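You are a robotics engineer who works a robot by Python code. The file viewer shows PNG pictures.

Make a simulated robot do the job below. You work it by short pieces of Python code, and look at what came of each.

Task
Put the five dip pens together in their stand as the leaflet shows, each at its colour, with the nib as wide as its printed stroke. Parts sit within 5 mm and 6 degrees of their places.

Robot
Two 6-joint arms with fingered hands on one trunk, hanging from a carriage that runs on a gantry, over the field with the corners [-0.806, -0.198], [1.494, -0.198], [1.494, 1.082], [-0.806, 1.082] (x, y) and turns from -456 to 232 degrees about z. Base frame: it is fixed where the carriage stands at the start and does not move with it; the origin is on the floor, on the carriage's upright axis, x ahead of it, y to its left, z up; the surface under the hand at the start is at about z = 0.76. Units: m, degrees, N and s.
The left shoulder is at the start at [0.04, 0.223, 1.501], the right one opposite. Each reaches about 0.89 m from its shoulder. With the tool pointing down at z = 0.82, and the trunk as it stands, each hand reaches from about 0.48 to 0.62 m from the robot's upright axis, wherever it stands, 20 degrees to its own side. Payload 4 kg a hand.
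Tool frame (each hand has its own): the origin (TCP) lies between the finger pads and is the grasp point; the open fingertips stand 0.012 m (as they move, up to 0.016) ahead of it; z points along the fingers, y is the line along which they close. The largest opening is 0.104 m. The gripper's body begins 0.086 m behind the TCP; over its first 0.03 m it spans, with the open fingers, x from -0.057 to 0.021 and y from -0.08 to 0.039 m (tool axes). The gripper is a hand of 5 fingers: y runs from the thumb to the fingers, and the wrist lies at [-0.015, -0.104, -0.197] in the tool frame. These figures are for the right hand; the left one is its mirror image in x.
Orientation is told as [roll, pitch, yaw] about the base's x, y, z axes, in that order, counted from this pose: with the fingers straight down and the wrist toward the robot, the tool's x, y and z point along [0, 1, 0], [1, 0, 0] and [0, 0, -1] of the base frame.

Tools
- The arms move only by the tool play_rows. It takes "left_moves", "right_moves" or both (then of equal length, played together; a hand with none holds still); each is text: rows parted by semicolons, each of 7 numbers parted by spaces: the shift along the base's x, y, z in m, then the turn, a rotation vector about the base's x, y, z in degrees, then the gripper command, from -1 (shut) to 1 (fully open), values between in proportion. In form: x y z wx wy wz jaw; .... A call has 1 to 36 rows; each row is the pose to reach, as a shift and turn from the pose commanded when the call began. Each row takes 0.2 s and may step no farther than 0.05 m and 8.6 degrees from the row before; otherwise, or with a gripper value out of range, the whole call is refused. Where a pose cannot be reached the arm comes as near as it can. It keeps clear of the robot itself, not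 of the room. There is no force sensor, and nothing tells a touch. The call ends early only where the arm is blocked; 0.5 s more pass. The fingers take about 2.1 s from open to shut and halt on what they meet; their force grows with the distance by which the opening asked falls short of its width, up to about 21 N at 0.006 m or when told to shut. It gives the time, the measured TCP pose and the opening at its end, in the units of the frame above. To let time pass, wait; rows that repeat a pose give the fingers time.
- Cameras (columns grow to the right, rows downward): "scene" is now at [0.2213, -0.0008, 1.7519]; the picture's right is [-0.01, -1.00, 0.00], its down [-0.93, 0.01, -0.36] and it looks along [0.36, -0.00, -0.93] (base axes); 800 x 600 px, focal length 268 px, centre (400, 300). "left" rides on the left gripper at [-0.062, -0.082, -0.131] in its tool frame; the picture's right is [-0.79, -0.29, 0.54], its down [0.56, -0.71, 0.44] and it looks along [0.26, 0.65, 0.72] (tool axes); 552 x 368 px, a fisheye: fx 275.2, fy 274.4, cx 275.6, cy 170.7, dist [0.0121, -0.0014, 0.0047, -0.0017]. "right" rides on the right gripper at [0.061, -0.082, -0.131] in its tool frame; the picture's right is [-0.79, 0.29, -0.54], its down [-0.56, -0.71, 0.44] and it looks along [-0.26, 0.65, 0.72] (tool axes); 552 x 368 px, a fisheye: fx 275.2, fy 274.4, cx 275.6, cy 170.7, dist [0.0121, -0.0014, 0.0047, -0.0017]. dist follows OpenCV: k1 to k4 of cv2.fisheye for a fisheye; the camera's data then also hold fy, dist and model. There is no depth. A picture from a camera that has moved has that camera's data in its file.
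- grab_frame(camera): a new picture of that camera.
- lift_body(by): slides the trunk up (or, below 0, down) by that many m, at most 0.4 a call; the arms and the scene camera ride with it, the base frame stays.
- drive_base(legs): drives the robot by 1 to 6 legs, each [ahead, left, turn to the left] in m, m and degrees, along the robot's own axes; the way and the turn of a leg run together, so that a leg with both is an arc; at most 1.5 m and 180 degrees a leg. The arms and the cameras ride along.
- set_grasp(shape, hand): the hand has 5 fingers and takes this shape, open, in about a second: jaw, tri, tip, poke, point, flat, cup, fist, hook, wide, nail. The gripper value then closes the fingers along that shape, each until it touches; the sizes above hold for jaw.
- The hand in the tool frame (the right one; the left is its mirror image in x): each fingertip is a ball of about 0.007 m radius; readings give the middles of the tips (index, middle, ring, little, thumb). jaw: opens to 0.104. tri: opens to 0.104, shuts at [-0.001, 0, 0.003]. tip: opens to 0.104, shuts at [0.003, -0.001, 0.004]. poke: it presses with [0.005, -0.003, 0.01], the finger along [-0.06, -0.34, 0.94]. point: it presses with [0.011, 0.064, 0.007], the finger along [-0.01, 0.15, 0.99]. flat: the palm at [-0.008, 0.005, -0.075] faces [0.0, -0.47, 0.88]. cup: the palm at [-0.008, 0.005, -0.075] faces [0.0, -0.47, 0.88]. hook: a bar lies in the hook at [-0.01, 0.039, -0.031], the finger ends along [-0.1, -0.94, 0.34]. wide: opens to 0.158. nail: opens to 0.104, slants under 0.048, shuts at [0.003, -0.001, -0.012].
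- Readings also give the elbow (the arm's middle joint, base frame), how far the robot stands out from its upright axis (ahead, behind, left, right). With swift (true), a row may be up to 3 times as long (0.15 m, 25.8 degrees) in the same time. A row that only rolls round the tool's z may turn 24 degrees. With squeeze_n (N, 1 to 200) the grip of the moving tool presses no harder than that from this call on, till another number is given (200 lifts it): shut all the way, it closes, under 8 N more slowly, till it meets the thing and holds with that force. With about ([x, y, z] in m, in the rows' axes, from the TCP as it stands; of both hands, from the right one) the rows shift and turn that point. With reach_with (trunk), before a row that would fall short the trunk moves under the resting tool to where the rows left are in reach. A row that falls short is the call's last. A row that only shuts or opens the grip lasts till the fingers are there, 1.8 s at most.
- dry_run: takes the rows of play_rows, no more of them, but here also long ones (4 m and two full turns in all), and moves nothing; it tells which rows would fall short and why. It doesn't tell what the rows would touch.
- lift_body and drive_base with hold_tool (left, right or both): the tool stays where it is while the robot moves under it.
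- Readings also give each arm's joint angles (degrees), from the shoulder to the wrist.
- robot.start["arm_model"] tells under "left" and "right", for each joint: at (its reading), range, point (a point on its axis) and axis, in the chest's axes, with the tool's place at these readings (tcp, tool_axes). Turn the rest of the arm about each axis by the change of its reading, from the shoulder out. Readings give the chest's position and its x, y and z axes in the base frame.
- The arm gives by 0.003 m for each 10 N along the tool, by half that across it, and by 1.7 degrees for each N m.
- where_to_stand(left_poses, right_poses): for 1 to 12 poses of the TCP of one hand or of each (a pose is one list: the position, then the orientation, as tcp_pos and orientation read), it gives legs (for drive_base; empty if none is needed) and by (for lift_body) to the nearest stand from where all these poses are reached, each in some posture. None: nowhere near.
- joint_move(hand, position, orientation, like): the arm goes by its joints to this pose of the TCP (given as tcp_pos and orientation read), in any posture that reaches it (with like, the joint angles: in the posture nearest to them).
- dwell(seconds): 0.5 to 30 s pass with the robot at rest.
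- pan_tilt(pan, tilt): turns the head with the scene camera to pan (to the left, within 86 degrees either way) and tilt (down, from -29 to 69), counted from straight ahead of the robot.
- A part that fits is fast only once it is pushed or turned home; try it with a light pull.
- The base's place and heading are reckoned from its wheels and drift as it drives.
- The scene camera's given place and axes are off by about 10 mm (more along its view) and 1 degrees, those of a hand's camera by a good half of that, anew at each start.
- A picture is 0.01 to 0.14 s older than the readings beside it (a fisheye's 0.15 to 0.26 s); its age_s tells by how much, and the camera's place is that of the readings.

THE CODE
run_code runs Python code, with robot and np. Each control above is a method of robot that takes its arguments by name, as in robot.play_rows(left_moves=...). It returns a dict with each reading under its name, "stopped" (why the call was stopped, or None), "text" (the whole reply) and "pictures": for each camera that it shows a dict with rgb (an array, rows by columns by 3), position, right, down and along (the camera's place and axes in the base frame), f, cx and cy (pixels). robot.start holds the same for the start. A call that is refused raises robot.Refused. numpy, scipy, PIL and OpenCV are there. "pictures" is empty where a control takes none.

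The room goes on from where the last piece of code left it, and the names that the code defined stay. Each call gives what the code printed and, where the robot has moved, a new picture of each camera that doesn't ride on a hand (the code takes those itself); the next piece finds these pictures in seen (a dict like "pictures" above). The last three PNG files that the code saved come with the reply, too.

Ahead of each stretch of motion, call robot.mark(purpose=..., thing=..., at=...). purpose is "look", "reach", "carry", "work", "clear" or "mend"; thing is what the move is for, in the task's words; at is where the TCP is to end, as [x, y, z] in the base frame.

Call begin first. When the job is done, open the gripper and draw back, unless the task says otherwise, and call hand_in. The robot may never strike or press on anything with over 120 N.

Request:
begin()

```text
The code runs in /workdir/runs/start0.
clock: 0.0
left_tcp_pos: [0.5936, 0.4231, 1.005]
left_orientation: [0.1, 0.0, 0.1]
left_gripper_width: 0.1034
left_shape: jaw
left_fingertips: [[-0.0113, 0.0572, 0.0031], [0.0106, 0.0597, 0.0038], [0.0308, 0.0586, 0.0009], [0.0548, 0.0559, -0.0178], [0.0006, -0.0584, 0.0024]]
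left_joint angles: [21.3, 19.4, 0.0, 72.9, 22.1, -58.2, -6.6]
left_elbow: [0.1842, 0.3369, 1.2091]
right_tcp_pos: [0.3551, -0.4057, 1.0761]
right_orientation: [0.0, 0.0, 0.0]
right_gripper_width: 0.1038
right_shape: jaw
right_fingertips: [[0.011, 0.0583, 0.003], [-0.0098, 0.0592, 0.0041], [-0.0312, 0.0592, 0.0006], [-0.0549, 0.0548, -0.0185], [-0.0003, -0.0595, 0.0018]]
right_joint angles: [-37.8, 58.5, 0.0, 127.6, 17.7, -47.1, 45.2]
right_elbow: [-0.0459, -0.5176, 1.3387]
trunk travel left (down, up): [-0.754, 0.046]
robot x, y, heading: [-0.0017, 0.0008, -0.2]
stands out: [0.668, 0.121, 0.487, 0.598]
chest position: [0.0001, 0.0005, 1.5007]
chest axes: [[1.0, 0.0, 0.0], [0.0, 1.0, 0.0], [0.0, 0.0, 1.0]]
head pan, tilt: [-0.7, 68.8]
at 0 s; pictures: scene
```

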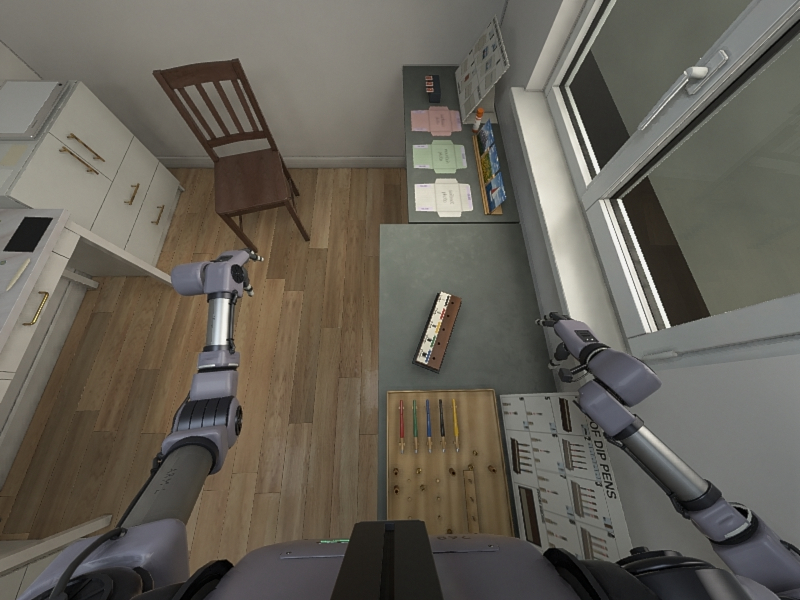

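```python
import numpy as np, cv2
from PIL import Image
print(robot.start.keys())
print(robot.start['text'] if 'text' in robot.start else '')
print(robot.start['arm_model'])
p=robot.start['pictures']['scene']
print({k:v for k,v in p.items() if k!='rgb'})
im=Image.fromarray(p['rgb'])
im.crop((370,370,650,570)).resize((1400,1000),Image.LANCZOS).save('a.png')
im.crop((390,280,490,390)).resize((1000,1100),Image.LANCZOS).save('b.png')
r=robot.grab_frame(camera='right')
print(r.keys())
pr=r['pictures']['right']
print({k:v for k,v in pr.items() if k!='rgb'})
Image.fromarray(pr['rgb']).resize((1104,736),Image.LANCZOS).save('c.png')
```

```text
dict_keys(['stopped', 'text', 'clock', 'left_tcp_pos', 'left_orientation', 'left_gripper_width', 'left_shape', 'left_fingertips', 'left_joint angles', 'left_elbow', 'right_tcp_pos', 'right_orientation', 'right_gripper_width', 'right_shape', 'right_fingertips', 'right_joint angles', 'right_elbow', 'trunk travel left (down, up)', 'robot x, y, heading', 'stands out', 'chest position', 'chest axes', 'head pan, tilt', 'pictures', 'arm_model'])
clock: 0.0
left_tcp_pos: [0.5936, 0.4231, 1.005]
left_orientation: [0.1, 0.0, 0.1]
left_gripper_width: 0.1034
left_shape: jaw
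left_fingertips: [[-0.0113, 0.0572, 0.0031], [0.0106, 0.0597, 0.0038], [0.0308, 0.0586, 0.0009], [0.0548, 0.0559, -0.0178], [0.0006, -0.0584, 0.0024]]
left_joint angles: [21.3, 19.4, 0.0, 72.9, 22.1, -58.2, -6.6]
left_elbow: [0.1842, 0.3369, 1.2091]
right_tcp_pos: [0.3551, -0.4057, 1.0761]
right_orientation: [0.0, 0.0, 0.0]
right_gripper_width: 0.1038
right_shape: jaw
right_fingertips: [[0.011, 0.0583, 0.003], [-0.0098, 0.0592, 0.0041], [-0.0312, 0.0592, 0.0006], [-0.0549, 0.0548, -0.0185], [-0.0003, -0.0595, 0.0018]]
right_joint angles: [-37.8, 58.5, 0.0, 127.6, 17.7, -47.1, 45.2]
right_elbow: [-0.0459, -0.5176, 1.3387]
trunk travel left (down, up): [-0.754, 0.046]
robot x, y, heading: [-0.0017, 0.0008, -0.2]
stands out: [0.668, 0.121, 0.487, 0.598]
chest position: [0.0001, 0.0005, 1.5007]
chest axes: [[1.0, 0.0, 0.0], [0.0, 1.0, 0.0], [0.0, 0.0, 1.0]]
head pan, tilt: [-0.7, 68.8]
{'left': {'at': [21.27, 19.43, 0.0, 72.86, 22.14, -58.19, -6.62], 'range': [[-66.0, 170.0], [-23.0, 147.0], [0.0, 0.0], [2.0, 144.0], [-164.0, 164.0], [-115.0, 115.0], [-172.0, 172.0]], 'point': [[0.04, 0.1524, 0.0], [0.04, 0.223, 0.0], [0.0753, 0.2573, -0.0907], [0.1859, 0.3375, -0.2914], [0.2855, 0.3568, -0.3114], [0.4879, 0.4395, -0.2974], [0.521, 0.4395, -0.3413]], 'axis': [[0.0, -1.0, 0.0], [0.9319, 0.0, 0.3627], [0.0, 0.0, 0.0], [0.1207, -0.943, -0.31], [-0.9913, -0.098, -0.0876], [0.0921, -0.9933, 0.0696], [-0.6022, 0.0001, 0.7983]], 'slides': [False, False, False, False, False, False, False], 'tcp': [0.5925, 0.4245, -0.4946], 'tool_axes': [[0.0, 1.0, -0.0002], [1.0, 0.0, 0.0005], [0.0005, -0.0002, -1.0]]}, 'right': {'at': [-37.83, 58.45, 0.0, 127.6, 17.74, -47.07, 45.25], 'range': [[-66.0, 170.0], [-23.0, 147.0], [0.0, 0.0], [2.0, 144.0], [-164.0, 164.0], [-115.0, 115.0], [-172.0, 172.0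]], 'point': [[0.04, -0.1523, 0.0], [0.04, -0.223, 0.0], [0.0069, -0.311, -0.0426], [-0.0465, -0.5163, -0.1608], [0.0416, -0.4853, -0.2051], [0.2496, -0.4201, -0.2275], [0.2827, -0.4201, -0.2714]], 'axis': [[0.0, -1.0, 0.0], [-0.7899, 0.0, 0.6133], [0.0, 0.0, 0.0], [0.5227, -0.5232, 0.6731], [0.8216, 0.52, -0.2337], [0.5672, -0.704, 0.4274], [0.6018, 0.0001, -0.7986]], 'slides': [False, False, False, False, False, False, False], 'tcp': [0.3541, -0.4051, -0.4247], 'tool_axes': [[0.0, 1.0, 0.0001], [1.0, 0.0, 0.0], [0.0, 0.0001, -1.0]]}}
{'position': array([ 2.2130e-01, -8.0000e-04,  1.7519e+00]), 'right': array([-0.0128, -0.9999,  0.    ]), 'down': array([-0.932 ,  0.012 , -0.3624]), 'along': array([ 0.3623, -0.0047, -0.932 ]), 'f': 268.1, 'cx': 400.0, 'cy': 300.0, 'age_s': 0.104}
dict_keys(['stopped', 'text', 'taken', 'pictures'])
{'position': array([ 0.2723, -0.3429,  1.2068]), 'right': array([ 0.2882, -0.789 ,  0.5426]), 'down': array([-0.706 , -0.5578, -0.4362]), 'along': array([ 0.6469, -0.2574, -0.7178]), 'f': 275.2, 'cx': 275.6, 'cy': 170.7, 'fy': 274.4, 'dist': array([ 0.0121, -0.0014,  0.0047, -0.0017]), 'model': 'fisheye', 'age_s': 0.24}
at 0 s; pictures: a.png, b.png, c.png
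```

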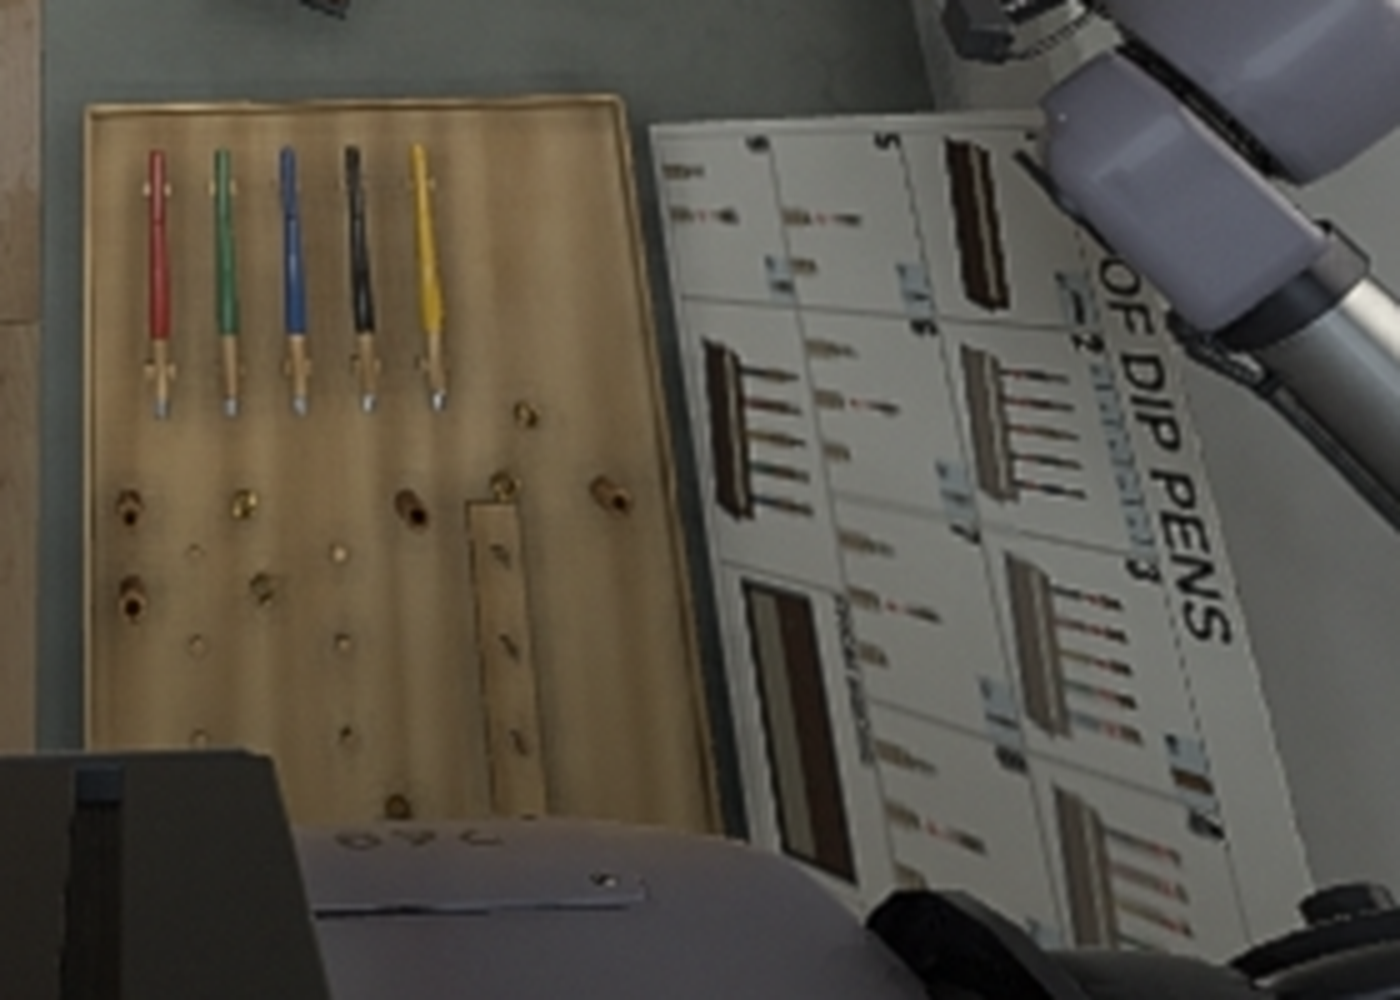

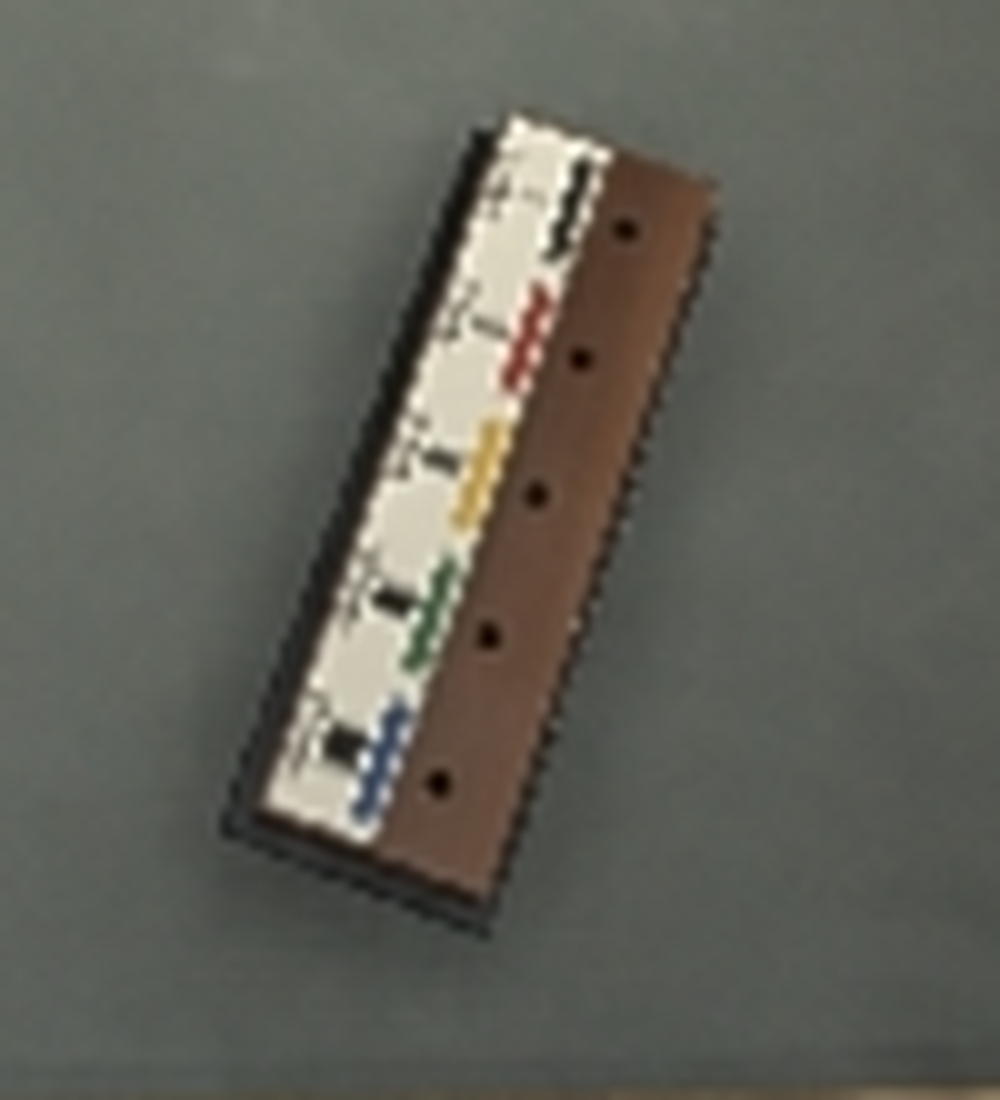

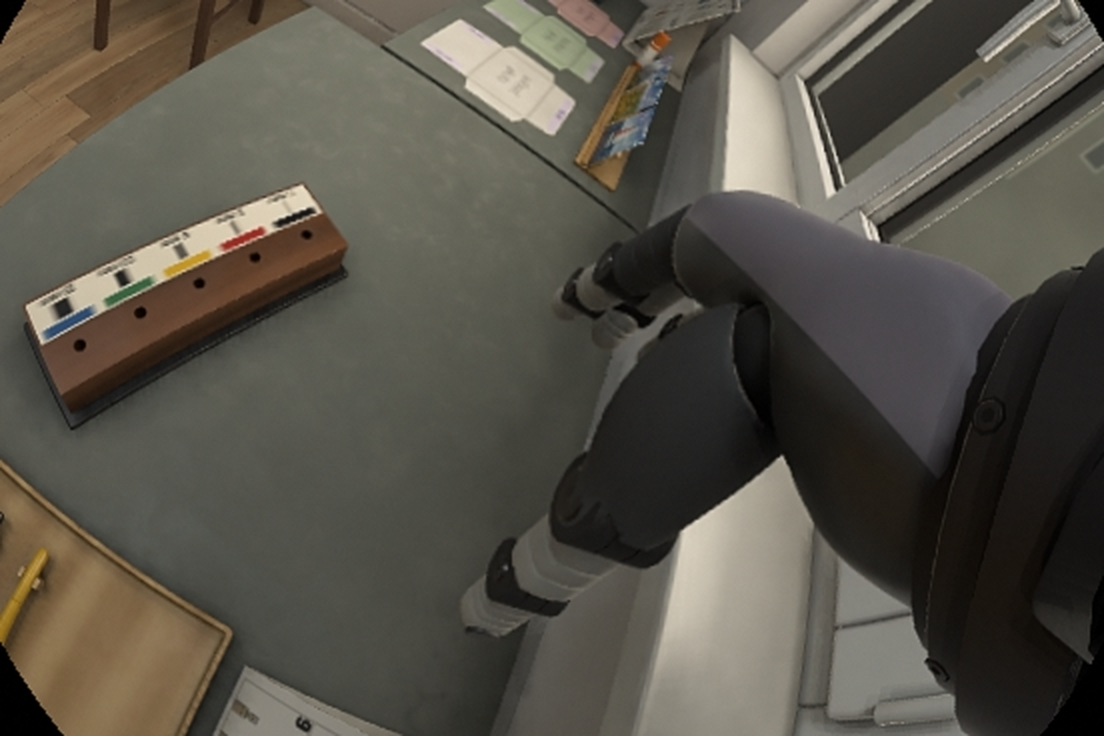

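```python
from scipy.spatial.transform import Rotation as Rot
from scipy.optimize import least_squares
np.set_printoptions(precision=4,suppress=True,linewidth=160)
def camR(p): return np.column_stack([p['right'],p['down'],p['along']])
def ray_c(p,u,v):
    if p.get('model')=='fisheye':
        x=(u-p['cx'])/p['f']; y=(v-p['cy'])/p['fy']; td=np.hypot(x,y); k=p['dist']; t=td
        for _ in range(10): t=td/(1+k[0]*t**2+k[1]*t**4+k[2]*t**6+k[3]*t**8)
        s=np.sin(t)/td if td>1e-9 else 1
        return np.array([x*s,y*s,np.cos(t)])
    d=np.array([(u-p['cx'])/p['f'],(v-p['cy'])/p['f'],1.]); return d/np.linalg.norm(d)
def ray(p,u,v): return camR(p)@ray_c(p,u,v)
def onz(p,u,v,z):
    d=ray(p,u,v); o=np.array(p['position']); return o+d*(z-o[2])/d[2]
def proj_c(p,X):
    X=np.atleast_2d(X)
    if p.get('model')=='fisheye':
        r=np.hypot(X[:,0],X[:,1]); t=np.arctan2(r,X[:,2]); k=p['dist']
        td=t*(1+k[0]*t**2+k[1]*t**4+k[2]*t**6+k[3]*t**8); s=td/np.maximum(r,1e-12)
        return np.column_stack([p['cx']+p['f']*X[:,0]*s,p['cy']+p['fy']*X[:,1]*s])
    return np.column_stack([p['cx']+p['f']*X[:,0]/X[:,2],p['cy']+p['f']*X[:,1]/X[:,2]])
def proj(p,X): return proj_c(p,(np.atleast_2d(X)-np.array(p['position']))@camR(p))
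S0=p
for n,(u,v,z) in dict(tray1=(387,391,.77),tray2=(494,389,.77),red_tail=(401.4,400,.775),red_top=(402.4,453,.775),y_tail=(453.6,399,.775),y_top=(457.6,452,.775),
  h1=(452.5,303,.80),h5=(434,358.3,.80),nib1=(470,480,.78),nib2=(472,499,.78),nib3=(474,518,.78),cork1=(396,471,.78),cork5=(492,469,.78),tab1=(380,224,.76),tab2=(519,223,.76),leaf1=(500,395,.76),leaf2=(520,537,.76)).items():
    print(n,onz(S0,u,v,z))
# triangulate stand holes with the right camera
def tri(obs):
    A=np.zeros((3,3));b=np.zeros(3)
    for p_,u,v in obs:
        d=ray(p_,u,v);M=np.eye(3)-np.outer(d,d);A+=M;b+=M@np.array(p_['position'])
    X=np.linalg.solve(A,b); return X,[np.round(proj(p_,X)[0]-(u,v),1) for p_,u,v in obs]
R0=pr
print(tri([(S0,452,302.5),(R0,153,117)])); print(tri([(S0,433.5,357.8),(R0,39.5,172.5)]))
print(tri([(S0,494,389),(R0,116,316)])); print('leaf corner',tri([(S0,500,394.5),(R0,123,333)]))
pl=robot.grab_frame(camera='left')['pictures']['left']
Image.fromarray(pl['rgb']).resize((1104,736),Image.LANCZOS).save('c.png')
im.crop((480,370,680,600)).rotate(90,expand=True).resize((1380,1200),Image.LANCZOS).save('a.png')
```

```text
tray1 [0.2646 0.0437 0.77  ]
tray2 [ 0.2665 -0.3286  0.77  ]
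red_tail [ 0.2347 -0.0058  0.775 ]
red_top [ 0.0757 -0.0066  0.775 ]
y_tail [ 0.2356 -0.1843  0.775 ]
y_top [ 0.0763 -0.1835  0.775 ]
h1 [ 0.5766 -0.2046  0.8   ]
h5 [ 0.3701 -0.1222  0.8   ]
nib1 [ 0.0007 -0.2139  0.78  ]
nib2 [-0.0481 -0.2147  0.78  ]
nib3 [-0.0949 -0.2155  0.78  ]
cork1 [0.0275 0.0141 0.78  ]
cork5 [ 0.029  -0.2858  0.78  ]
tab1 [0.9718 0.0787 0.76  ]
tab2 [ 0.9692 -0.5423  0.76  ]
leaf1 [ 0.2468 -0.3501  0.76  ]
leaf2 [-0.1488 -0.3506  0.76  ]
(array([ 0.6011, -0.2167,  0.7546]), [array([ 1. , -1.3]), array([-2.9,  1. ])])
(array([ 0.379 , -0.1267,  0.7518]), [array([0. , 0.1]), array([ 0.1, -0.3])])
(array([ 0.2652, -0.3614,  0.6766]), [array([0.7, 1.6]), array([ 0.6, -3.1])])
leaf corner (array([ 0.2443, -0.3852,  0.6691]), [array([1. , 1.9]), array([ 0.2, -3.9])])
at 0 s; pictures: c.png, a.png
```

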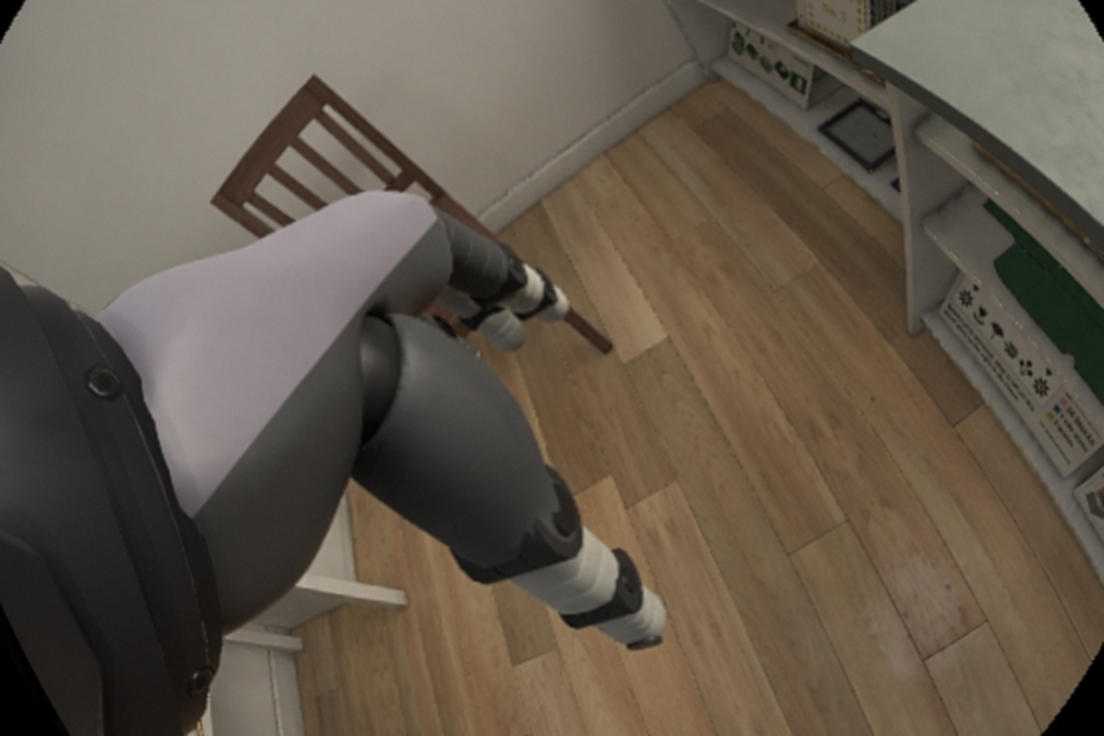

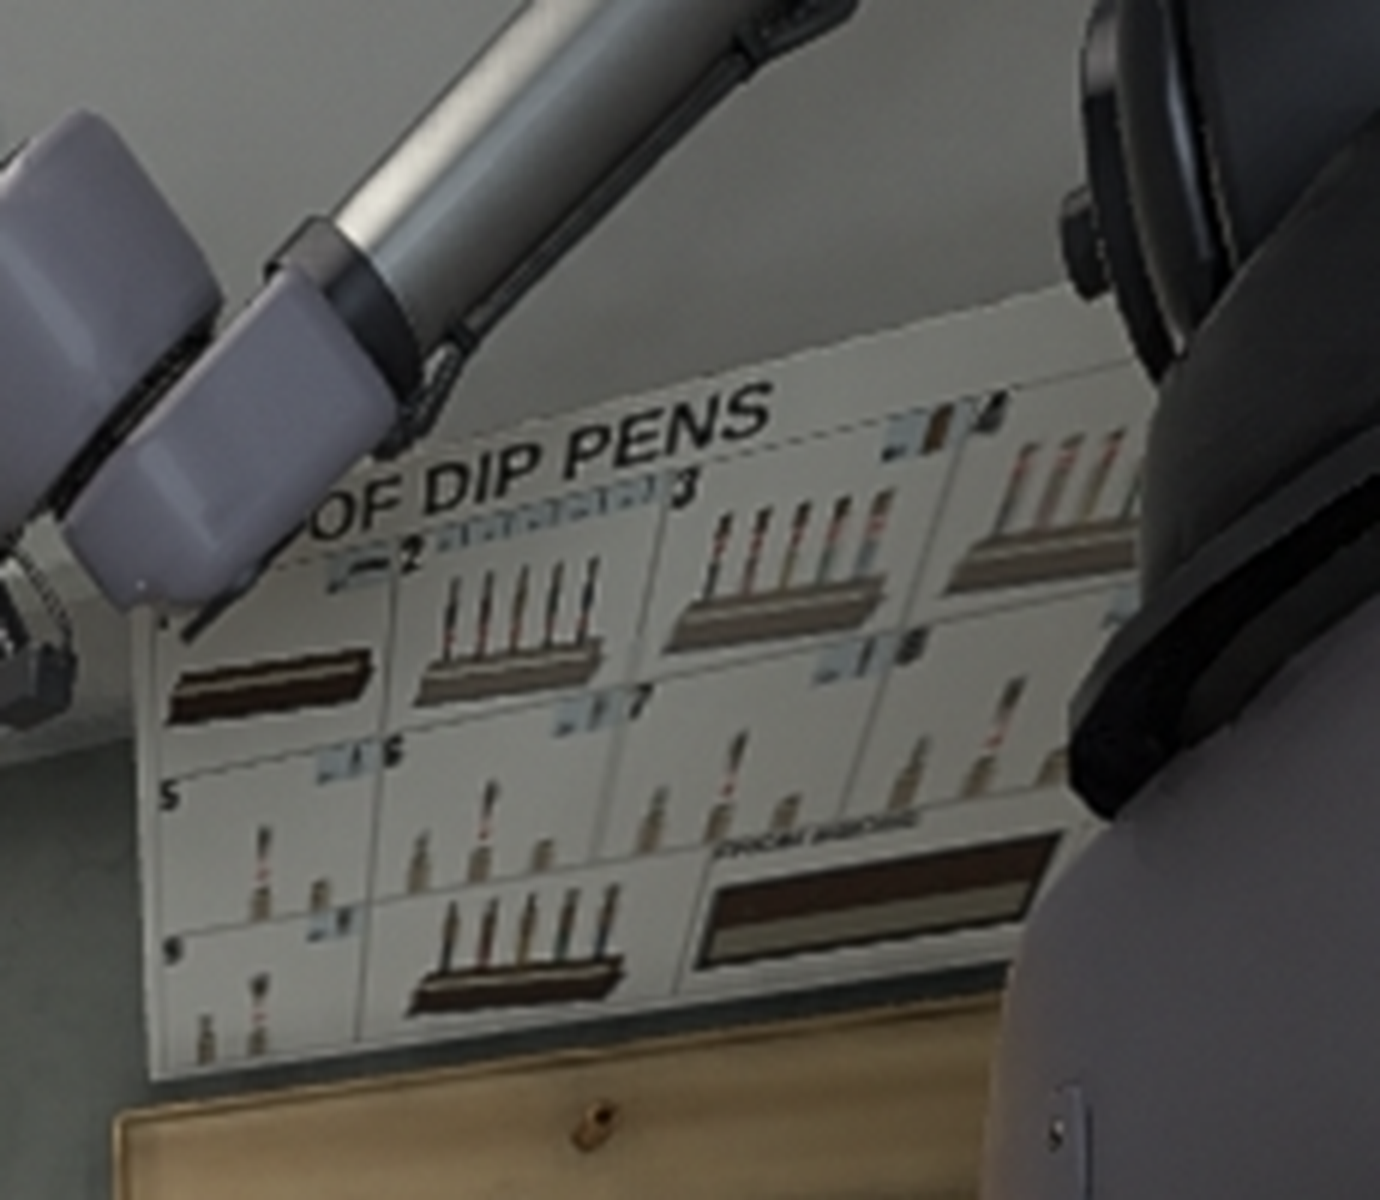

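```python
AM=robot.start['arm_model']
RB=np.array([[0,1,0],[1,0,0],[0,0,-1.]]).T
def o2R(o): return Rot.from_euler('xyz',o,degrees=True).as_matrix()@RB
def R2o(R): return Rot.from_matrix(R@RB.T).as_euler('xyz',degrees=True)
def rv(v): return Rot.from_rotvec(np.radians(np.array(v,float))).as_matrix()
def Rz(a): return rv([0,0,a])
def fk(h,q,pts=False):
    m=AM[h]; P=np.array(m['tcp']); R=np.array(m['tool_axes']).T
    J=[np.array(x) for x in m['point']]
    for i in range(6,-1,-1):
        if i==2: continue
        a=np.array(m['axis'][i]);a=a/np.linalg.norm(a); Q=Rot.from_rotvec(a*np.radians(q[i]-m['at'][i])).as_matrix(); c=np.array(m['point'][i])
        P=c+Q@(P-c); R=Q@R
        for j in range(i+1,7): J[j]=c+Q@(J[j]-c)
    return (P,R,J) if pts else (P,R)
IDX=[0,1,3,4,5,6]
def ik(h,P,R,chest,head,q0=None):
    C=Rz(head); Pl=C.T@(np.array(P)-chest); Rl=C.T@R
    rg=np.array(AM[h]['range'])[IDX]
    q0=np.array(AM[h]['at'] if q0 is None else q0,float)
    def f(x):
        q=np.zeros(7);q[IDX]=x;p_,r_=fk(h,q)
        return np.r_[(p_-Pl)*1000,Rot.from_matrix(r_@Rl.T).as_rotvec()*200]
    s=least_squares(f,np.clip(q0[IDX],rg[:,0]+1,rg[:,1]-1),bounds=(rg[:,0],rg[:,1]),max_nfev=60)
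    q=np.zeros(7);q[IDX]=s.x
    return q,np.linalg.norm(s.fun),np.min(np.minimum(s.x-rg[:,0],rg[:,1]-s.x))
def frame(x=None,y=None,z=None):
    if x is None: x=np.cross(y,z)
    if y is None: y=np.cross(z,x)
    if z is None: z=np.cross(x,y)
    return np.column_stack([np.array(v,float)/np.linalg.norm(v) for v in (x,y,z)])
Rd=o2R([0,0,-90])
def Rh(a): return frame(x=[0,0,-1],z=[np.cos(np.radians(a)),np.sin(np.radians(a)),0])
for chest in ([0.2,0.40,1.35],[0.25,0.45,1.25],[0.3,0.4,1.3]):
    chest=np.array(chest);print('chest',chest)
    for h,P,R,n in [('left',[.15,0,.77],Rd,'red'),('left',[.15,-.19,.77],Rd,'yel'),('left',[.37,-.12,.87],Rh(-112),'h5'),('left',[.58,-.2,.87],Rh(-112),'h1'),('left',[.37,-.12,.87],Rh(-140),'h5b'),('left',[.58,-.2,.87],Rh(-140),'h1b'),
        ('right',[.03,.02,.78],Rd,'c'),('right',[.03,-.29,.78],Rd,'c'),('right',[-.2,-.21,.78],Rd,'n'),('right',[.37,-.12,.95],o2R([0,0,-80]),'t5'),('right',[.58,-.2,.95],o2R([0,0,-80]),'t1')]:
        q,e,m=ik(h,P,R,chest,-90,q0=[10,20,0,90,20,-50,0]); print('  ',h,n,q.round(0),round(e,1),round(m))
print(robot.where_to_stand(left_poses=[[.15,0,.8,0,0,-90],[.15,-.19,.8,0,0,-90]],right_poses=[[.03,.02,.8,0,0,-90],[-.2,-.21,.8,0,0,-90]]))
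```

```text
chest [0.2  0.4  1.35]
   left red [ -5. -23.   0.  83.   9. -46. -18.] 112.3 0
   left yel [ 41. -23.   0.   2. -80. -21.  81.] 27.1 0
   left h5 [ -8. -16.   0.  80.  30.  25.  46.] 0.0 7
   left h1 [ 7.  9.  0. 62. 38. 22. 63.] 0.0 32
   left h5b [ -6.  10.   0.  80. 147. -22. -48.] 0.0 17
   left h1b [ 21.  27.   0.  35. 151. -47. -42.] 0.0 13
   right c [-17. -20.   0. 104. -15. -49.  -6.] 0.0 3
   right c [ 50.  -8.   0.   7. -23. -21.  24.] 4.3 5
   right n [ 27.  14.   0.  52.  20. -44. -12.] 0.0 37
   right t5 [ 36. -23.   0.  58.  19. -72.  -9.] 173.6 0
   right t1 [  56.  -23.    0.    2.  164.    3. -156.] 230.4 0
chest [0.25 0.45 1.25]
   left red [  9. -23.   0.  85.  12. -67. -11.] 155.4 0
   left yel [ 59. -23.   0.   2. -10. -29.  21.] 83.1 0
   left h5 [ -7. -20.   0. 100.  86.  12. -16.] 0.0 3
   left h1 [  8.  15.   0.  86. 120.  15. -15.] 0.0 38
   left h5b [ -4.  -8.   0. 100.  59. -16.  24.] 0.0 15
   left h1b [ 13.  25.   0.  74. 119. -20.  -5.] 0.0 45
   right c [ -7. -12.   0. 116.  -9. -71.  -6.] 0.0 11
   right c [ 55.  -4.   0.  20.  -7. -39.   7.] 0.0 18
   right n [ 39.  19.   0.  50.  23. -54. -15.] 0.0 42
   right t5 [ 47. -23.   0.  65.  11. -87.  -0.] 143.3 0
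   right t1 [ 74. -23.   0.   2.  61. -37. -40.] 221.3 0
chest [0.3 0.4 1.3]
   left red [  0. -23.   0.  79.  27. -51. -26.] 179.7 0
   left yel [ 54. -23.   0.   2.  11. -22.  -0.] 117.0 0
   left h5 [-14. -23.   0. 102.  93.   6. -25.] 28.6 0
   left h1 [ 0.  4.  0. 88. 87. 15.  7.] 0.0 27
   left h5b [-10. -10.   0.  98.  91. -15. -11.] 0.0 13
   left h1b [  5.  22.   0.  75. 135. -20. -25.] 0.0 29
   right c [-17.  -0.   0. 116.  -0. -61.  -0.] 0.0 23
   right c [ 40.  -0.   0.  40.  -0. -44.   0.] 0.0 23
   right n [ 32.  24.   0.  49.  33. -49. -21.] 0.0 47
   right t5 [ 27. -23.   0.  88.   9. -89.  -7.] 129.8 0
   right t1 [ 70. -23.   0.   2.  51. -40. -33.] 196.8 0
{'stopped': None, 'text': 'legs: None\nby: None', 'legs': None, 'by': None, 'pictures': {}}
at 0 s; pictures: scene
```

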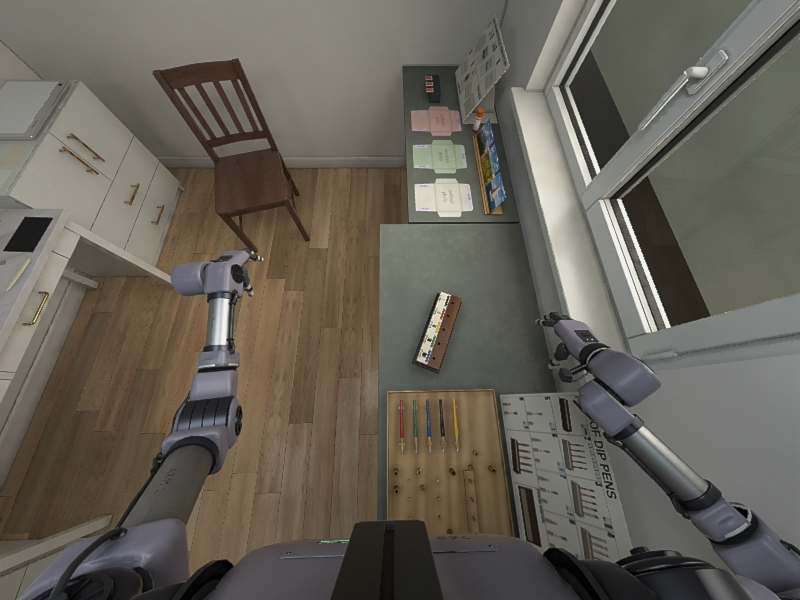

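```python
import time
def wristpos(h,P,R): return np.array(P)+R@np.array([-0.015 if h=='right' else 0.015,-0.104,-0.197])
# fast position-only check for the wrist centre
def fkw(h,q1,q2,q4):
    return fk(h,[q1,q2,0,q4,0,0,0],True)[2]
for h in ('right',):
    J=fkw(h,0,0,0); print([j.round(3) for j in J]); J=fkw(h,0,0,90); print([j.round(3) for j in J])
    print(fk(h,[0,0,0,90,0,0,0]))
def Rhu(a): return frame(x=[0,0,1],z=[np.cos(np.radians(a)),np.sin(np.radians(a)),0])
t=time.time()
for chest,head in (([0.1,0.28,1.3],-40),([0.0,0.15,1.32],-20),([-0.05,0.05,1.35],0)):
    chest=np.array(chest);print('chest',chest,head)
    for h,P,R,n in [('right',[.15,0,.77],Rd,'redD'),('right',[.15,-.19,.77],Rd,'yelD'),('right',[.37,-.12,.87],Rh(-70),'h5D'),('right',[.58,-.2,.87],Rh(-70),'h1D'),
       ('right',[.15,0,.77],o2R([0,0,90]),'redU'),('right',[.15,-.19,.77],o2R([0,0,90]),'yelU'),('right',[.37,-.12,.87],Rhu(50),'h5U'),('right',[.58,-.2,.87],Rhu(50),'h1U'),
        ('right',[.03,.02,.78],o2R([0,0,head]),'c'),('right',[.03,-.29,.78],o2R([0,0,head]),'c'),('right',[-.2,-.21,.78],o2R([0,0,-90]),'n'),('right',[.37,-.12,.95],o2R([0,0,head]),'t5'),('right',[.58,-.2,.95],o2R([0,0,head]),'t1')]:
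        q,e,m=ik(h,P,R,chest,head,q0=[10,20,0,90,20,-50,0]); print('  ',h,n,q.round(0),round(e,1),round(m))
print(time.time()-t)
```

```text
[array([ 0.04 , -0.152,  0.   ]), array([ 0.04 , -0.223,  0.   ]), array([ 0.04 , -0.223, -0.103]), array([ 0.07 , -0.223, -0.344]), array([ 0.04 , -0.223, -0.443]), array([ 0.04 , -0.286, -0.653]), array([ 0.04 , -0.286, -0.708])]
[array([ 0.04 , -0.152,  0.   ]), array([ 0.04 , -0.223,  0.   ]), array([ 0.04 , -0.223, -0.103]), array([ 0.07 , -0.223, -0.344]), array([ 0.169, -0.223, -0.374]), array([ 0.379, -0.286, -0.374]), array([ 0.434, -0.286, -0.374])]
(array([ 0.5996, -0.2705, -0.4096]), array([[-0.0001,  0.6017,  0.7987],
       [ 1.    ,  0.0001,  0.    ],
       [-0.0001,  0.7987, -0.6017]]))
chest [0.1  0.28 1.3 ] -40
   right redD [-41. -23.   0. 118. -35. -48.  46.] 60.7 0
   right yelD [-19.  -4.   0. 110. -33. -67.  55.] 0.0 19
   right h5D [-21. -23.   0.  91. -47.  22. -67.] 7.4 0
   right h1D [  15.  -22.    0.   71.   61.   -0. -172.] 9.0 0
   right redU [ -19.    1.    0.  120.   37. -115. -116.] 28.8 0
   right yelU [   3.   22.    0.   95.   56. -115. -117.] 13.7 0
   right h5U [ -2.  17.   0.  88. 110. -54.  -5.] 0.0 40
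   right h1U [ 45.   4.   0.  22. 106. -56. -27.] 18.3 20
   right c [-65.  -9.   0. 133.   4. -32. -12.] 0.0 1
   right c [-42.  53.   0. 108.  21. -27.  34.] 0.0 24
   right n [-66.  48.   0. 102. -32. -45. 121.] 48.6 0
   right t5 [ 10. -23.   0. 120. -14. -94. -10.] 36.6 0
   right t1 [ 41. -23.   0.  64. -23. -71.  10.] 9.5 0
chest [0.   0.15 1.32] -20
   right redD [-36. -23.   0. 112. -27. -62.  61.] 135.7 0
   right yelD [-29. -21.   0. 108. -55. -65.  76.] 0.0 2
   right h5D [-19. -23.   0.  82. -16.  34. -99.] 62.0 0
   right h1D [  20.  -22.    0.   57.   46.   27. -155.] 0.0 1
   right redU [ -23.  -23.    0.  117.   13. -110. -114.] 1.6 0
   right yelU [ -15.   20.    0.  112.   57. -102.  -96.] 0.0 13
   right h5U [-15.  12.   0.  98. 114. -32. -15.] 0.0 35
   right h1U [ 30.   8.   0.  41. 119. -43. -29.] 0.0 31
   right c [-66. -23.   0. 127.  30. -31. -48.] 50.0 0
   right c [-61.  41.   0. 114. -18. -18.  57.] 0.0 5
   right n [-66.   5.   0. 108. -50. -57. 111.] 65.5 0
   right t5 [  4. -23.   0. 122. -11. -92. -11.] 43.5 0
   right t1 [ 36. -17.   0.  73. -18. -72.   5.] 0.0 6
chest [-0.05  0.05  1.35] 0
   right redD [-19. -23.   0.  93. -33. -85.  90.] 153.8 0
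   right yelD [-32. -23.   0. 102. -59. -71.  99.] 13.7 0
   right h5D [ -14.  -20.    0.   70. -145.  -51.   44.] 0.0 3
   right h1D [  26.   -8.    0.   27. -133.  -53.   49.] 0.0 15
   right redU [ -26.  -23.    0.  113.   19.  -92. -100.] 13.4 0
   right yelU [-30.  18.   0. 118.  53. -82. -85.] 0.0 26
   right h5U [-21.  13.   0.  90. 160. -25. -60.] 0.0 4
   right h1U [ 17.  16.   0.  50. 146. -32. -45.] 0.0 18
   right c [ -66.  -23.    0.  106.  153.   -8. -172.] 55.6 0
   right c [-66.  19.   0. 111. -23. -10.  41.] 6.7 0
   right n [-66. -19.   0.  88. -80. -55. 144.] 67.9 0
   right t5 [ -3. -23.   0. 125. -15. -84. -13.] 16.3 0
   right t1 [ 28.  -3.   0.  84.  -3. -75.   0.] 0.0 20
1.2459478378295898
at 0 s; pictures: none, as the robot has not moved
```

```python
def bfk(h,Q):
    m=AM[h];N=len(Q)
    R=np.tile(np.eye(3),(N,1,1));T=np.zeros((N,3));ax=[];pt=[]
    for k,i in enumerate(IDX):
        a=np.array(m['axis'][i]);a=a/np.linalg.norm(a);c=np.array(m['point'][i])
        ax.append(R@a);pt.append(R@c+T)
        th=np.radians(Q[:,k]-m['at'][i]);K=np.array([[0,-a[2],a[1]],[a[2],0,-a[0]],[-a[1],a[0],0]])
        Ri=np.eye(3)+np.sin(th)[:,None,None]*K+(1-np.cos(th))[:,None,None]*(K@K)
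        T=T+np.einsum('nij,nj->ni',R,c-Ri@c);R=R@Ri
    return R@np.array(m['tcp'])+T,R@np.array(m['tool_axes']).T,np.stack(ax,1),np.stack(pt,1)
def bik(h,P,R,Q0,it=40):
    rg=np.array(AM[h]['range'])[IDX];Q=np.array(np.broadcast_to(Q0,(len(P),6)),float)
    for _ in range(it):
        p_,r_,ax,pt=bfk(h,Q)
        e=np.c_[P-p_,0.2*Rot.from_matrix(R@r_.transpose(0,2,1)).as_rotvec()]
        J=np.concatenate([np.cross(ax,p_[:,None]-pt),0.2*ax],2).transpose(0,2,1)
        dq=np.linalg.solve(J.transpose(0,2,1)@J+1e-4*np.eye(6),np.einsum('nij,ni->nj',J,e)[...,None])[...,0]
        dq=np.degrees(dq);dq*=np.minimum(1,20/np.maximum(np.abs(dq).max(1),1e-9))[:,None]
        Q=np.clip(Q+dq,rg[:,0],rg[:,1])
    err=np.linalg.norm(e,axis=1);mg=np.minimum(Q-rg[:,0],rg[:,1]-Q); mg[:,2]=np.minimum(Q[:,2]-15,rg[2,1]-Q[:,2])
    return Q,err,np.where(err<1e-3,mg.min(1),-err*1000)
def search(h,groups,bases,seeds):
    B=np.array(bases);C=Rot.from_euler('z',B[:,3:4],degrees=True).as_matrix();out=[]
    for g in groups:
        best=np.full(len(B),-1e9)
        for P,R in g:
            Pl=np.einsum('nji,nj->ni',C,np.array(P)-B[:,:3]);Rl=C.transpose(0,2,1)@R
            for s in seeds: best=np.maximum(best,bik(h,Pl,Rl,s,25)[2])
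        out.append(best)
    return np.array(out).T
t=time.time()
bases=[(x,y,z,hd) for x in np.arange(-0.1,0.55,0.07) for y in np.arange(0.1,0.55,0.07) for z in (1.2,1.3,1.38) for hd in (-90,-75,-60,-45,-30)]
G=[[(P,o2R([0,0,a])) for a in (-90,-60,-30,0)] for P in ([.03,.02,.78],[.03,-.29,.78],[-.2,-.21,.78],[.37,-.12,.97],[.58,-.2,.97])]
M=search('right',G,bases,[[10,20,90,20,-50,0]])
for i in np.argsort(-M.min(1))[:10]: print(np.round(bases[i],2),M[i].round(0))
print(time.time()-t)
```

```text
[  0.18   0.45   1.38 -45.  ] [23. 45. 34. 28. 17.]
[  0.11   0.45   1.38 -30.  ] [18. 50. 17. 38. 28.]
[  0.18   0.38   1.38 -45.  ] [16. 54. 24. 22. 16.]
[  0.18   0.45   1.3  -45.  ] [16. 60. 14. 19. 18.]
[  0.25   0.45   1.38 -45.  ] [14. 43. 15. 31. 26.]
[  0.04   0.38   1.38 -30.  ] [18. 50. 25. 30. 14.]
[  0.11   0.38   1.38 -30.  ] [14. 45. 14. 28. 28.]
[  0.32   0.45   1.3  -60.  ] [13. 50. 42. 16. 15.]
[  0.11   0.38   1.3  -45.  ] [15. 55. 14. 11. 12.]
[  0.32   0.38   1.38 -60.  ] [20. 50. 40. 20. 10.]
2.6785755157470703
at 0 s; pictures: none, as the robot has not moved
```

```python
t=time.time()
bases=[(x,y,z,hd) for x in np.arange(-0.15,0.55,0.07) for y in np.arange(0.0,0.6,0.07) for z in (1.2,1.28,1.36) for hd in (-90,-75,-60,-45,-30,-15,0)]
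sd=[[10,20,90,20,-50,0],[0,15,90,110,-40,-20],[0,10,90,50,-90,-90],[0,0,90,-60,-30,-60]]
def rep(M,n=6):
    for i in np.argsort(-M.min(1))[:n]: print(np.round(bases[i],2),M[i].round(0))
print('U')
GU=[[([.15,y,.77],o2R([0,0,90]))] for y in (0,-.19)]+[[([x,y,z],Rhu(a)) for a in (20,45,70)] for x,y,z in ((.37,-.12,.87),(.58,-.2,.87),(.37,-.12,.93))]
MU=search('right',GU,bases,sd);rep(MU)
print('D')
GD=[[([.15,y,.77],o2R([0,0,-90]))] for y in (0,-.19)]+[[([x,y,z],Rh(a)) for a in (-130,-100,-70)] for x,y,z in ((.37,-.12,.87),(.58,-.2,.87),(.37,-.12,.93))]
MD=search('right',GD,bases,sd);rep(MD)
print('L')
GL=[[([.15,y,.77],o2R([0,0,-90]))] for y in (0,-.19)]+[[([x,y,z],Rh(a)) for a in (-150,-125,-100,-75)] for x,y,z in ((.37,-.12,.87),(.58,-.2,.87),(.37,-.12,.93))]
ML=search('left',GL,bases,[[10,20,90,20,-50,0],[0,15,90,110,-30,-20],[0,15,90,-60,-30,120]]);rep(ML)
print(time.time()-t)
```

```text
U
[-0.01  0.28  1.36  0.  ] [27. 29. 44. 27. 35.]
[-0.01  0.21  1.36  0.  ] [24. 27. 38. 34. 34.]
[  0.13   0.28   1.36 -15.  ] [22. 29. 33. 33. 26.]
[  0.2    0.28   1.36 -30.  ] [22. 24. 33. 28. 27.]
[  0.13   0.21   1.36 -15.  ] [21. 25. 23. 26. 23.]
[  0.06   0.21   1.36 -15.  ] [19. 34. 28. 26. 24.]
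D
[  0.13   0.49   1.28 -30.  ] [25. 47. 31. 27. 47.]
[  0.27   0.49   1.28 -45.  ] [24. 50. 39. 24. 32.]
[  0.06   0.42   1.36 -15.  ] [26. 36. 31. 23. 44.]
[  0.48   0.49   1.36 -60.  ] [27. 48. 46. 23. 31.]
[  0.34   0.49   1.36 -45.  ] [22. 50. 42. 26. 43.]
[  0.41   0.56   1.36 -45.  ] [21. 41. 47. 28. 46.]
L
[ -0.15   0.35   1.28 -90.  ] [23. 28. 50. 31. 40.]
[ -0.15   0.21   1.36 -90.  ] [21. 28. 40. 33. 27.]
[ -0.15   0.42   1.2  -90.  ] [20. 27. 56. 34. 43.]
[ -0.15   0.28   1.28 -90.  ] [16. 29. 37. 50. 39.]
[ -0.15   0.14   1.36 -75.  ] [23. 16. 40. 34. 39.]
[ -0.08   0.49   1.2  -90.  ] [14. 18. 53. 23. 40.]
33.02227210998535
at 0 s; pictures: none, as the robot has not moved
```

```python
CAMT={}
for h,pp in (('right',R0),('left',pl)):
    P=np.array(robot.start[h+'_tcp_pos']);R=o2R(robot.start[h+'_orientation'])
    CAMT[h]=(R.T@(np.array(pp['position'])-P),R.T@camR(pp)); print(h,CAMT[h])
def obs_pose(h,c,target,pix,rollang=0):
    # tool pose with the camera at c and the target at pixel pix
    dc=ray_c(R0,*pix); dt=CAMT[h][1]@dc; dw=np.array(target)-np.array(c); dw/=np.linalg.norm(dw)
    Rr,_=Rot.align_vectors([dw,[0,0,-1]],[dt,[0,0,1]],weights=[1e4,1]); R=rv(dw*rollang)@Rr.as_matrix()
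    return np.array(c)-R@CAMT[h][0],R
bases=[(x,y,z,hd) for x in np.arange(0.15,0.45,0.04) for y in np.arange(0.3,0.55,0.04) for z in (1.28,1.33,1.38) for hd in (-60,-52,-45,-38)]
MB=search('right',G,bases,[[10,20,90,20,-50,0]]);MD=search('right',GD,bases,sd)
GO=[[obs_pose('left',c,t_,(400,120),r) for r in (-30,0,30)] for c,t_ in (((.72,.0,.97),(.58,-.2,.88)),((.6,.03,.97),(.37,-.12,.88)))]
print([(P.round(3),R2o(R).round(0)) for P,R in GO[0]])
MO=search('left',GO,bases,[[10,20,90,20,-50,0],[0,15,90,110,-30,-20]])
rep(np.c_[MB,MD,MO],12)
```

```text
right (array([ 0.0628, -0.0828, -0.1307]), array([[-0.789 , -0.5578, -0.2574],
       [ 0.2882, -0.706 ,  0.6469],
       [-0.5426,  0.4362,  0.7178]]))
left (array([-0.0606, -0.0829, -0.132 ]), array([[-0.7887,  0.5588,  0.2564],
       [-0.2894, -0.7053,  0.6472],
       [ 0.5424,  0.4362,  0.7179]]))
[(array([ 0.706, -0.118,  0.852]), array([-38., -14., -81.])), (array([ 0.723, -0.146,  0.888]), array([ -12.,  -30., -101.])), (array([ 0.718, -0.163,  0.933]), array([  20.,  -35., -130.]))]
[  0.31   0.46   1.33 -60.  ] [26. 39. 32. 21. 15. 34. 43. 29. 13. 13. 19. 10.]
[  0.31   0.42   1.33 -60.  ] [16. 53. 46. 18. 12. 30. 42. 26. 11.  9. 22. 11.]
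[  0.35   0.38   1.38 -60.  ] [18. 49. 28. 21. 12. 27. 43. 27. 12. 29. 21.  9.]
[  0.31   0.38   1.38 -60.  ] [21. 51. 43. 18.  9. 25. 38. 23.  9. 24. 25. 13.]
[  0.31   0.46   1.28 -60.  ] [10. 52. 47. 15. 15. 25. 46.  9. 13. 26. 20.  9.]
[  0.35   0.34   1.38 -60.  ] [11. 56. 39. 16.  8. 22. 42. 25.  9. 26. 22. 10.]
[  0.27   0.46   1.28 -60.  ] [20. 53. 48. 13.  9. 26. 40.  8. 10. 27. 22. 13.]
[  0.27   0.34   1.38 -52.  ] [ 8. 54. 24. 18. 10. 19. 38. 19.  8. 19. 21. 12.]
[  0.27   0.42   1.33 -60.  ] [22. 53. 45. 15. 10. 22. 36. 22.  8. 11. 24. 15.]
[  0.31   0.38   1.38 -52.  ] [ 9. 54. 22. 23. 18. 24. 46. 26. 13. 28. 15.  7.]
[  0.27   0.42   1.28 -60.  ] [15. 62. 43. 10.  9. 21. 38.  7.  7. 23. 25. 14.]
[  0.23   0.38   1.33 -52.  ] [11. 59. 27. 14. 11. 15. 37. 18.  7. 19. 16. 13.]
at 0 s; pictures: none, as the robot has not moved
```

```python
robot.mark(purpose="reach",thing="pen holders",at=[0.17,-0.10,1.076])
r=robot.drive_base(legs=[[0.08,0.538,-56]])
print(r['text'])
LOG=[]
def snap(cams=('right',),rd=None,tag=''):
    out={}
    for c in cams:
        g=robot.grab_frame(camera=c); q=dict(g['pictures'][c]); q['cam']=c; q['tag']=tag; q['rd']={k:v for k,v in (rd or {}).items() if k not in('pictures','text')}; q['id']=len(LOG); LOG.append(q); out[c]=q
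    return out
def show(q,name,box=None,s=2,gain=1.0):
    a=Image.fromarray(np.clip(q['rgb'].astype(float)*gain,0,255).astype(np.uint8))
    if box: a=a.crop(box)
    a.resize((int(a.width*s),int(a.height*s)),Image.LANCZOS).save(name)
ST=r
s=snap(('scene','right','left'),r,'stand0')
show(s['right'],'a.png',s=2.5); show(s['left'],'b.png')
```

```text
clock: 3.4
left_tcp_pos: [0.9899, 0.1461, 1.0073]
left_orientation: [0.0, 0.0, -57.4]
left_gripper_width: 0.1037
left_shape: jaw
left_fingertips: [[-0.0113, 0.0572, 0.0031], [0.0106, 0.0597, 0.0038], [0.0308, 0.0586, 0.0009], [0.0548, 0.0559, -0.0178], [0.0006, -0.0584, 0.0024]]
left_joint angles: [21.3, 19.4, 0.0, 72.9, 22.1, -58.2, -6.6]
left_elbow: [0.6985, 0.4439, 1.2085]
right_tcp_pos: [0.1634, -0.1008, 1.0761]
right_orientation: [0.0, 0.0, -57.5]
right_gripper_width: 0.1038
right_shape: jaw
right_fingertips: [[0.011, 0.0583, 0.003], [-0.0098, 0.0592, 0.0041], [-0.0312, 0.0592, 0.0006], [-0.0549, 0.0548, -0.0185], [-0.0003, -0.0595, 0.0018]]
right_joint angles: [-37.8, 58.4, 0.0, 127.6, 17.7, -47.1, 45.3]
right_elbow: [-0.1442, 0.1778, 1.3414]
trunk travel left (down, up): [-0.754, 0.046]
robot x, y, heading: [0.31, 0.4174, -57.2]
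stands out: [0.668, 0.121, 0.487, 0.598]
chest position: [0.3135, 0.4157, 1.5018]
chest axes: [[0.539, -0.8423, 0.0], [0.8423, 0.539, 0.0001], [-0.0001, 0.0, 1.0]]
head pan, tilt: [-0.7, 68.8]
cut short: leg 1
at 3 s; pictures: scene, a.png, b.png
```

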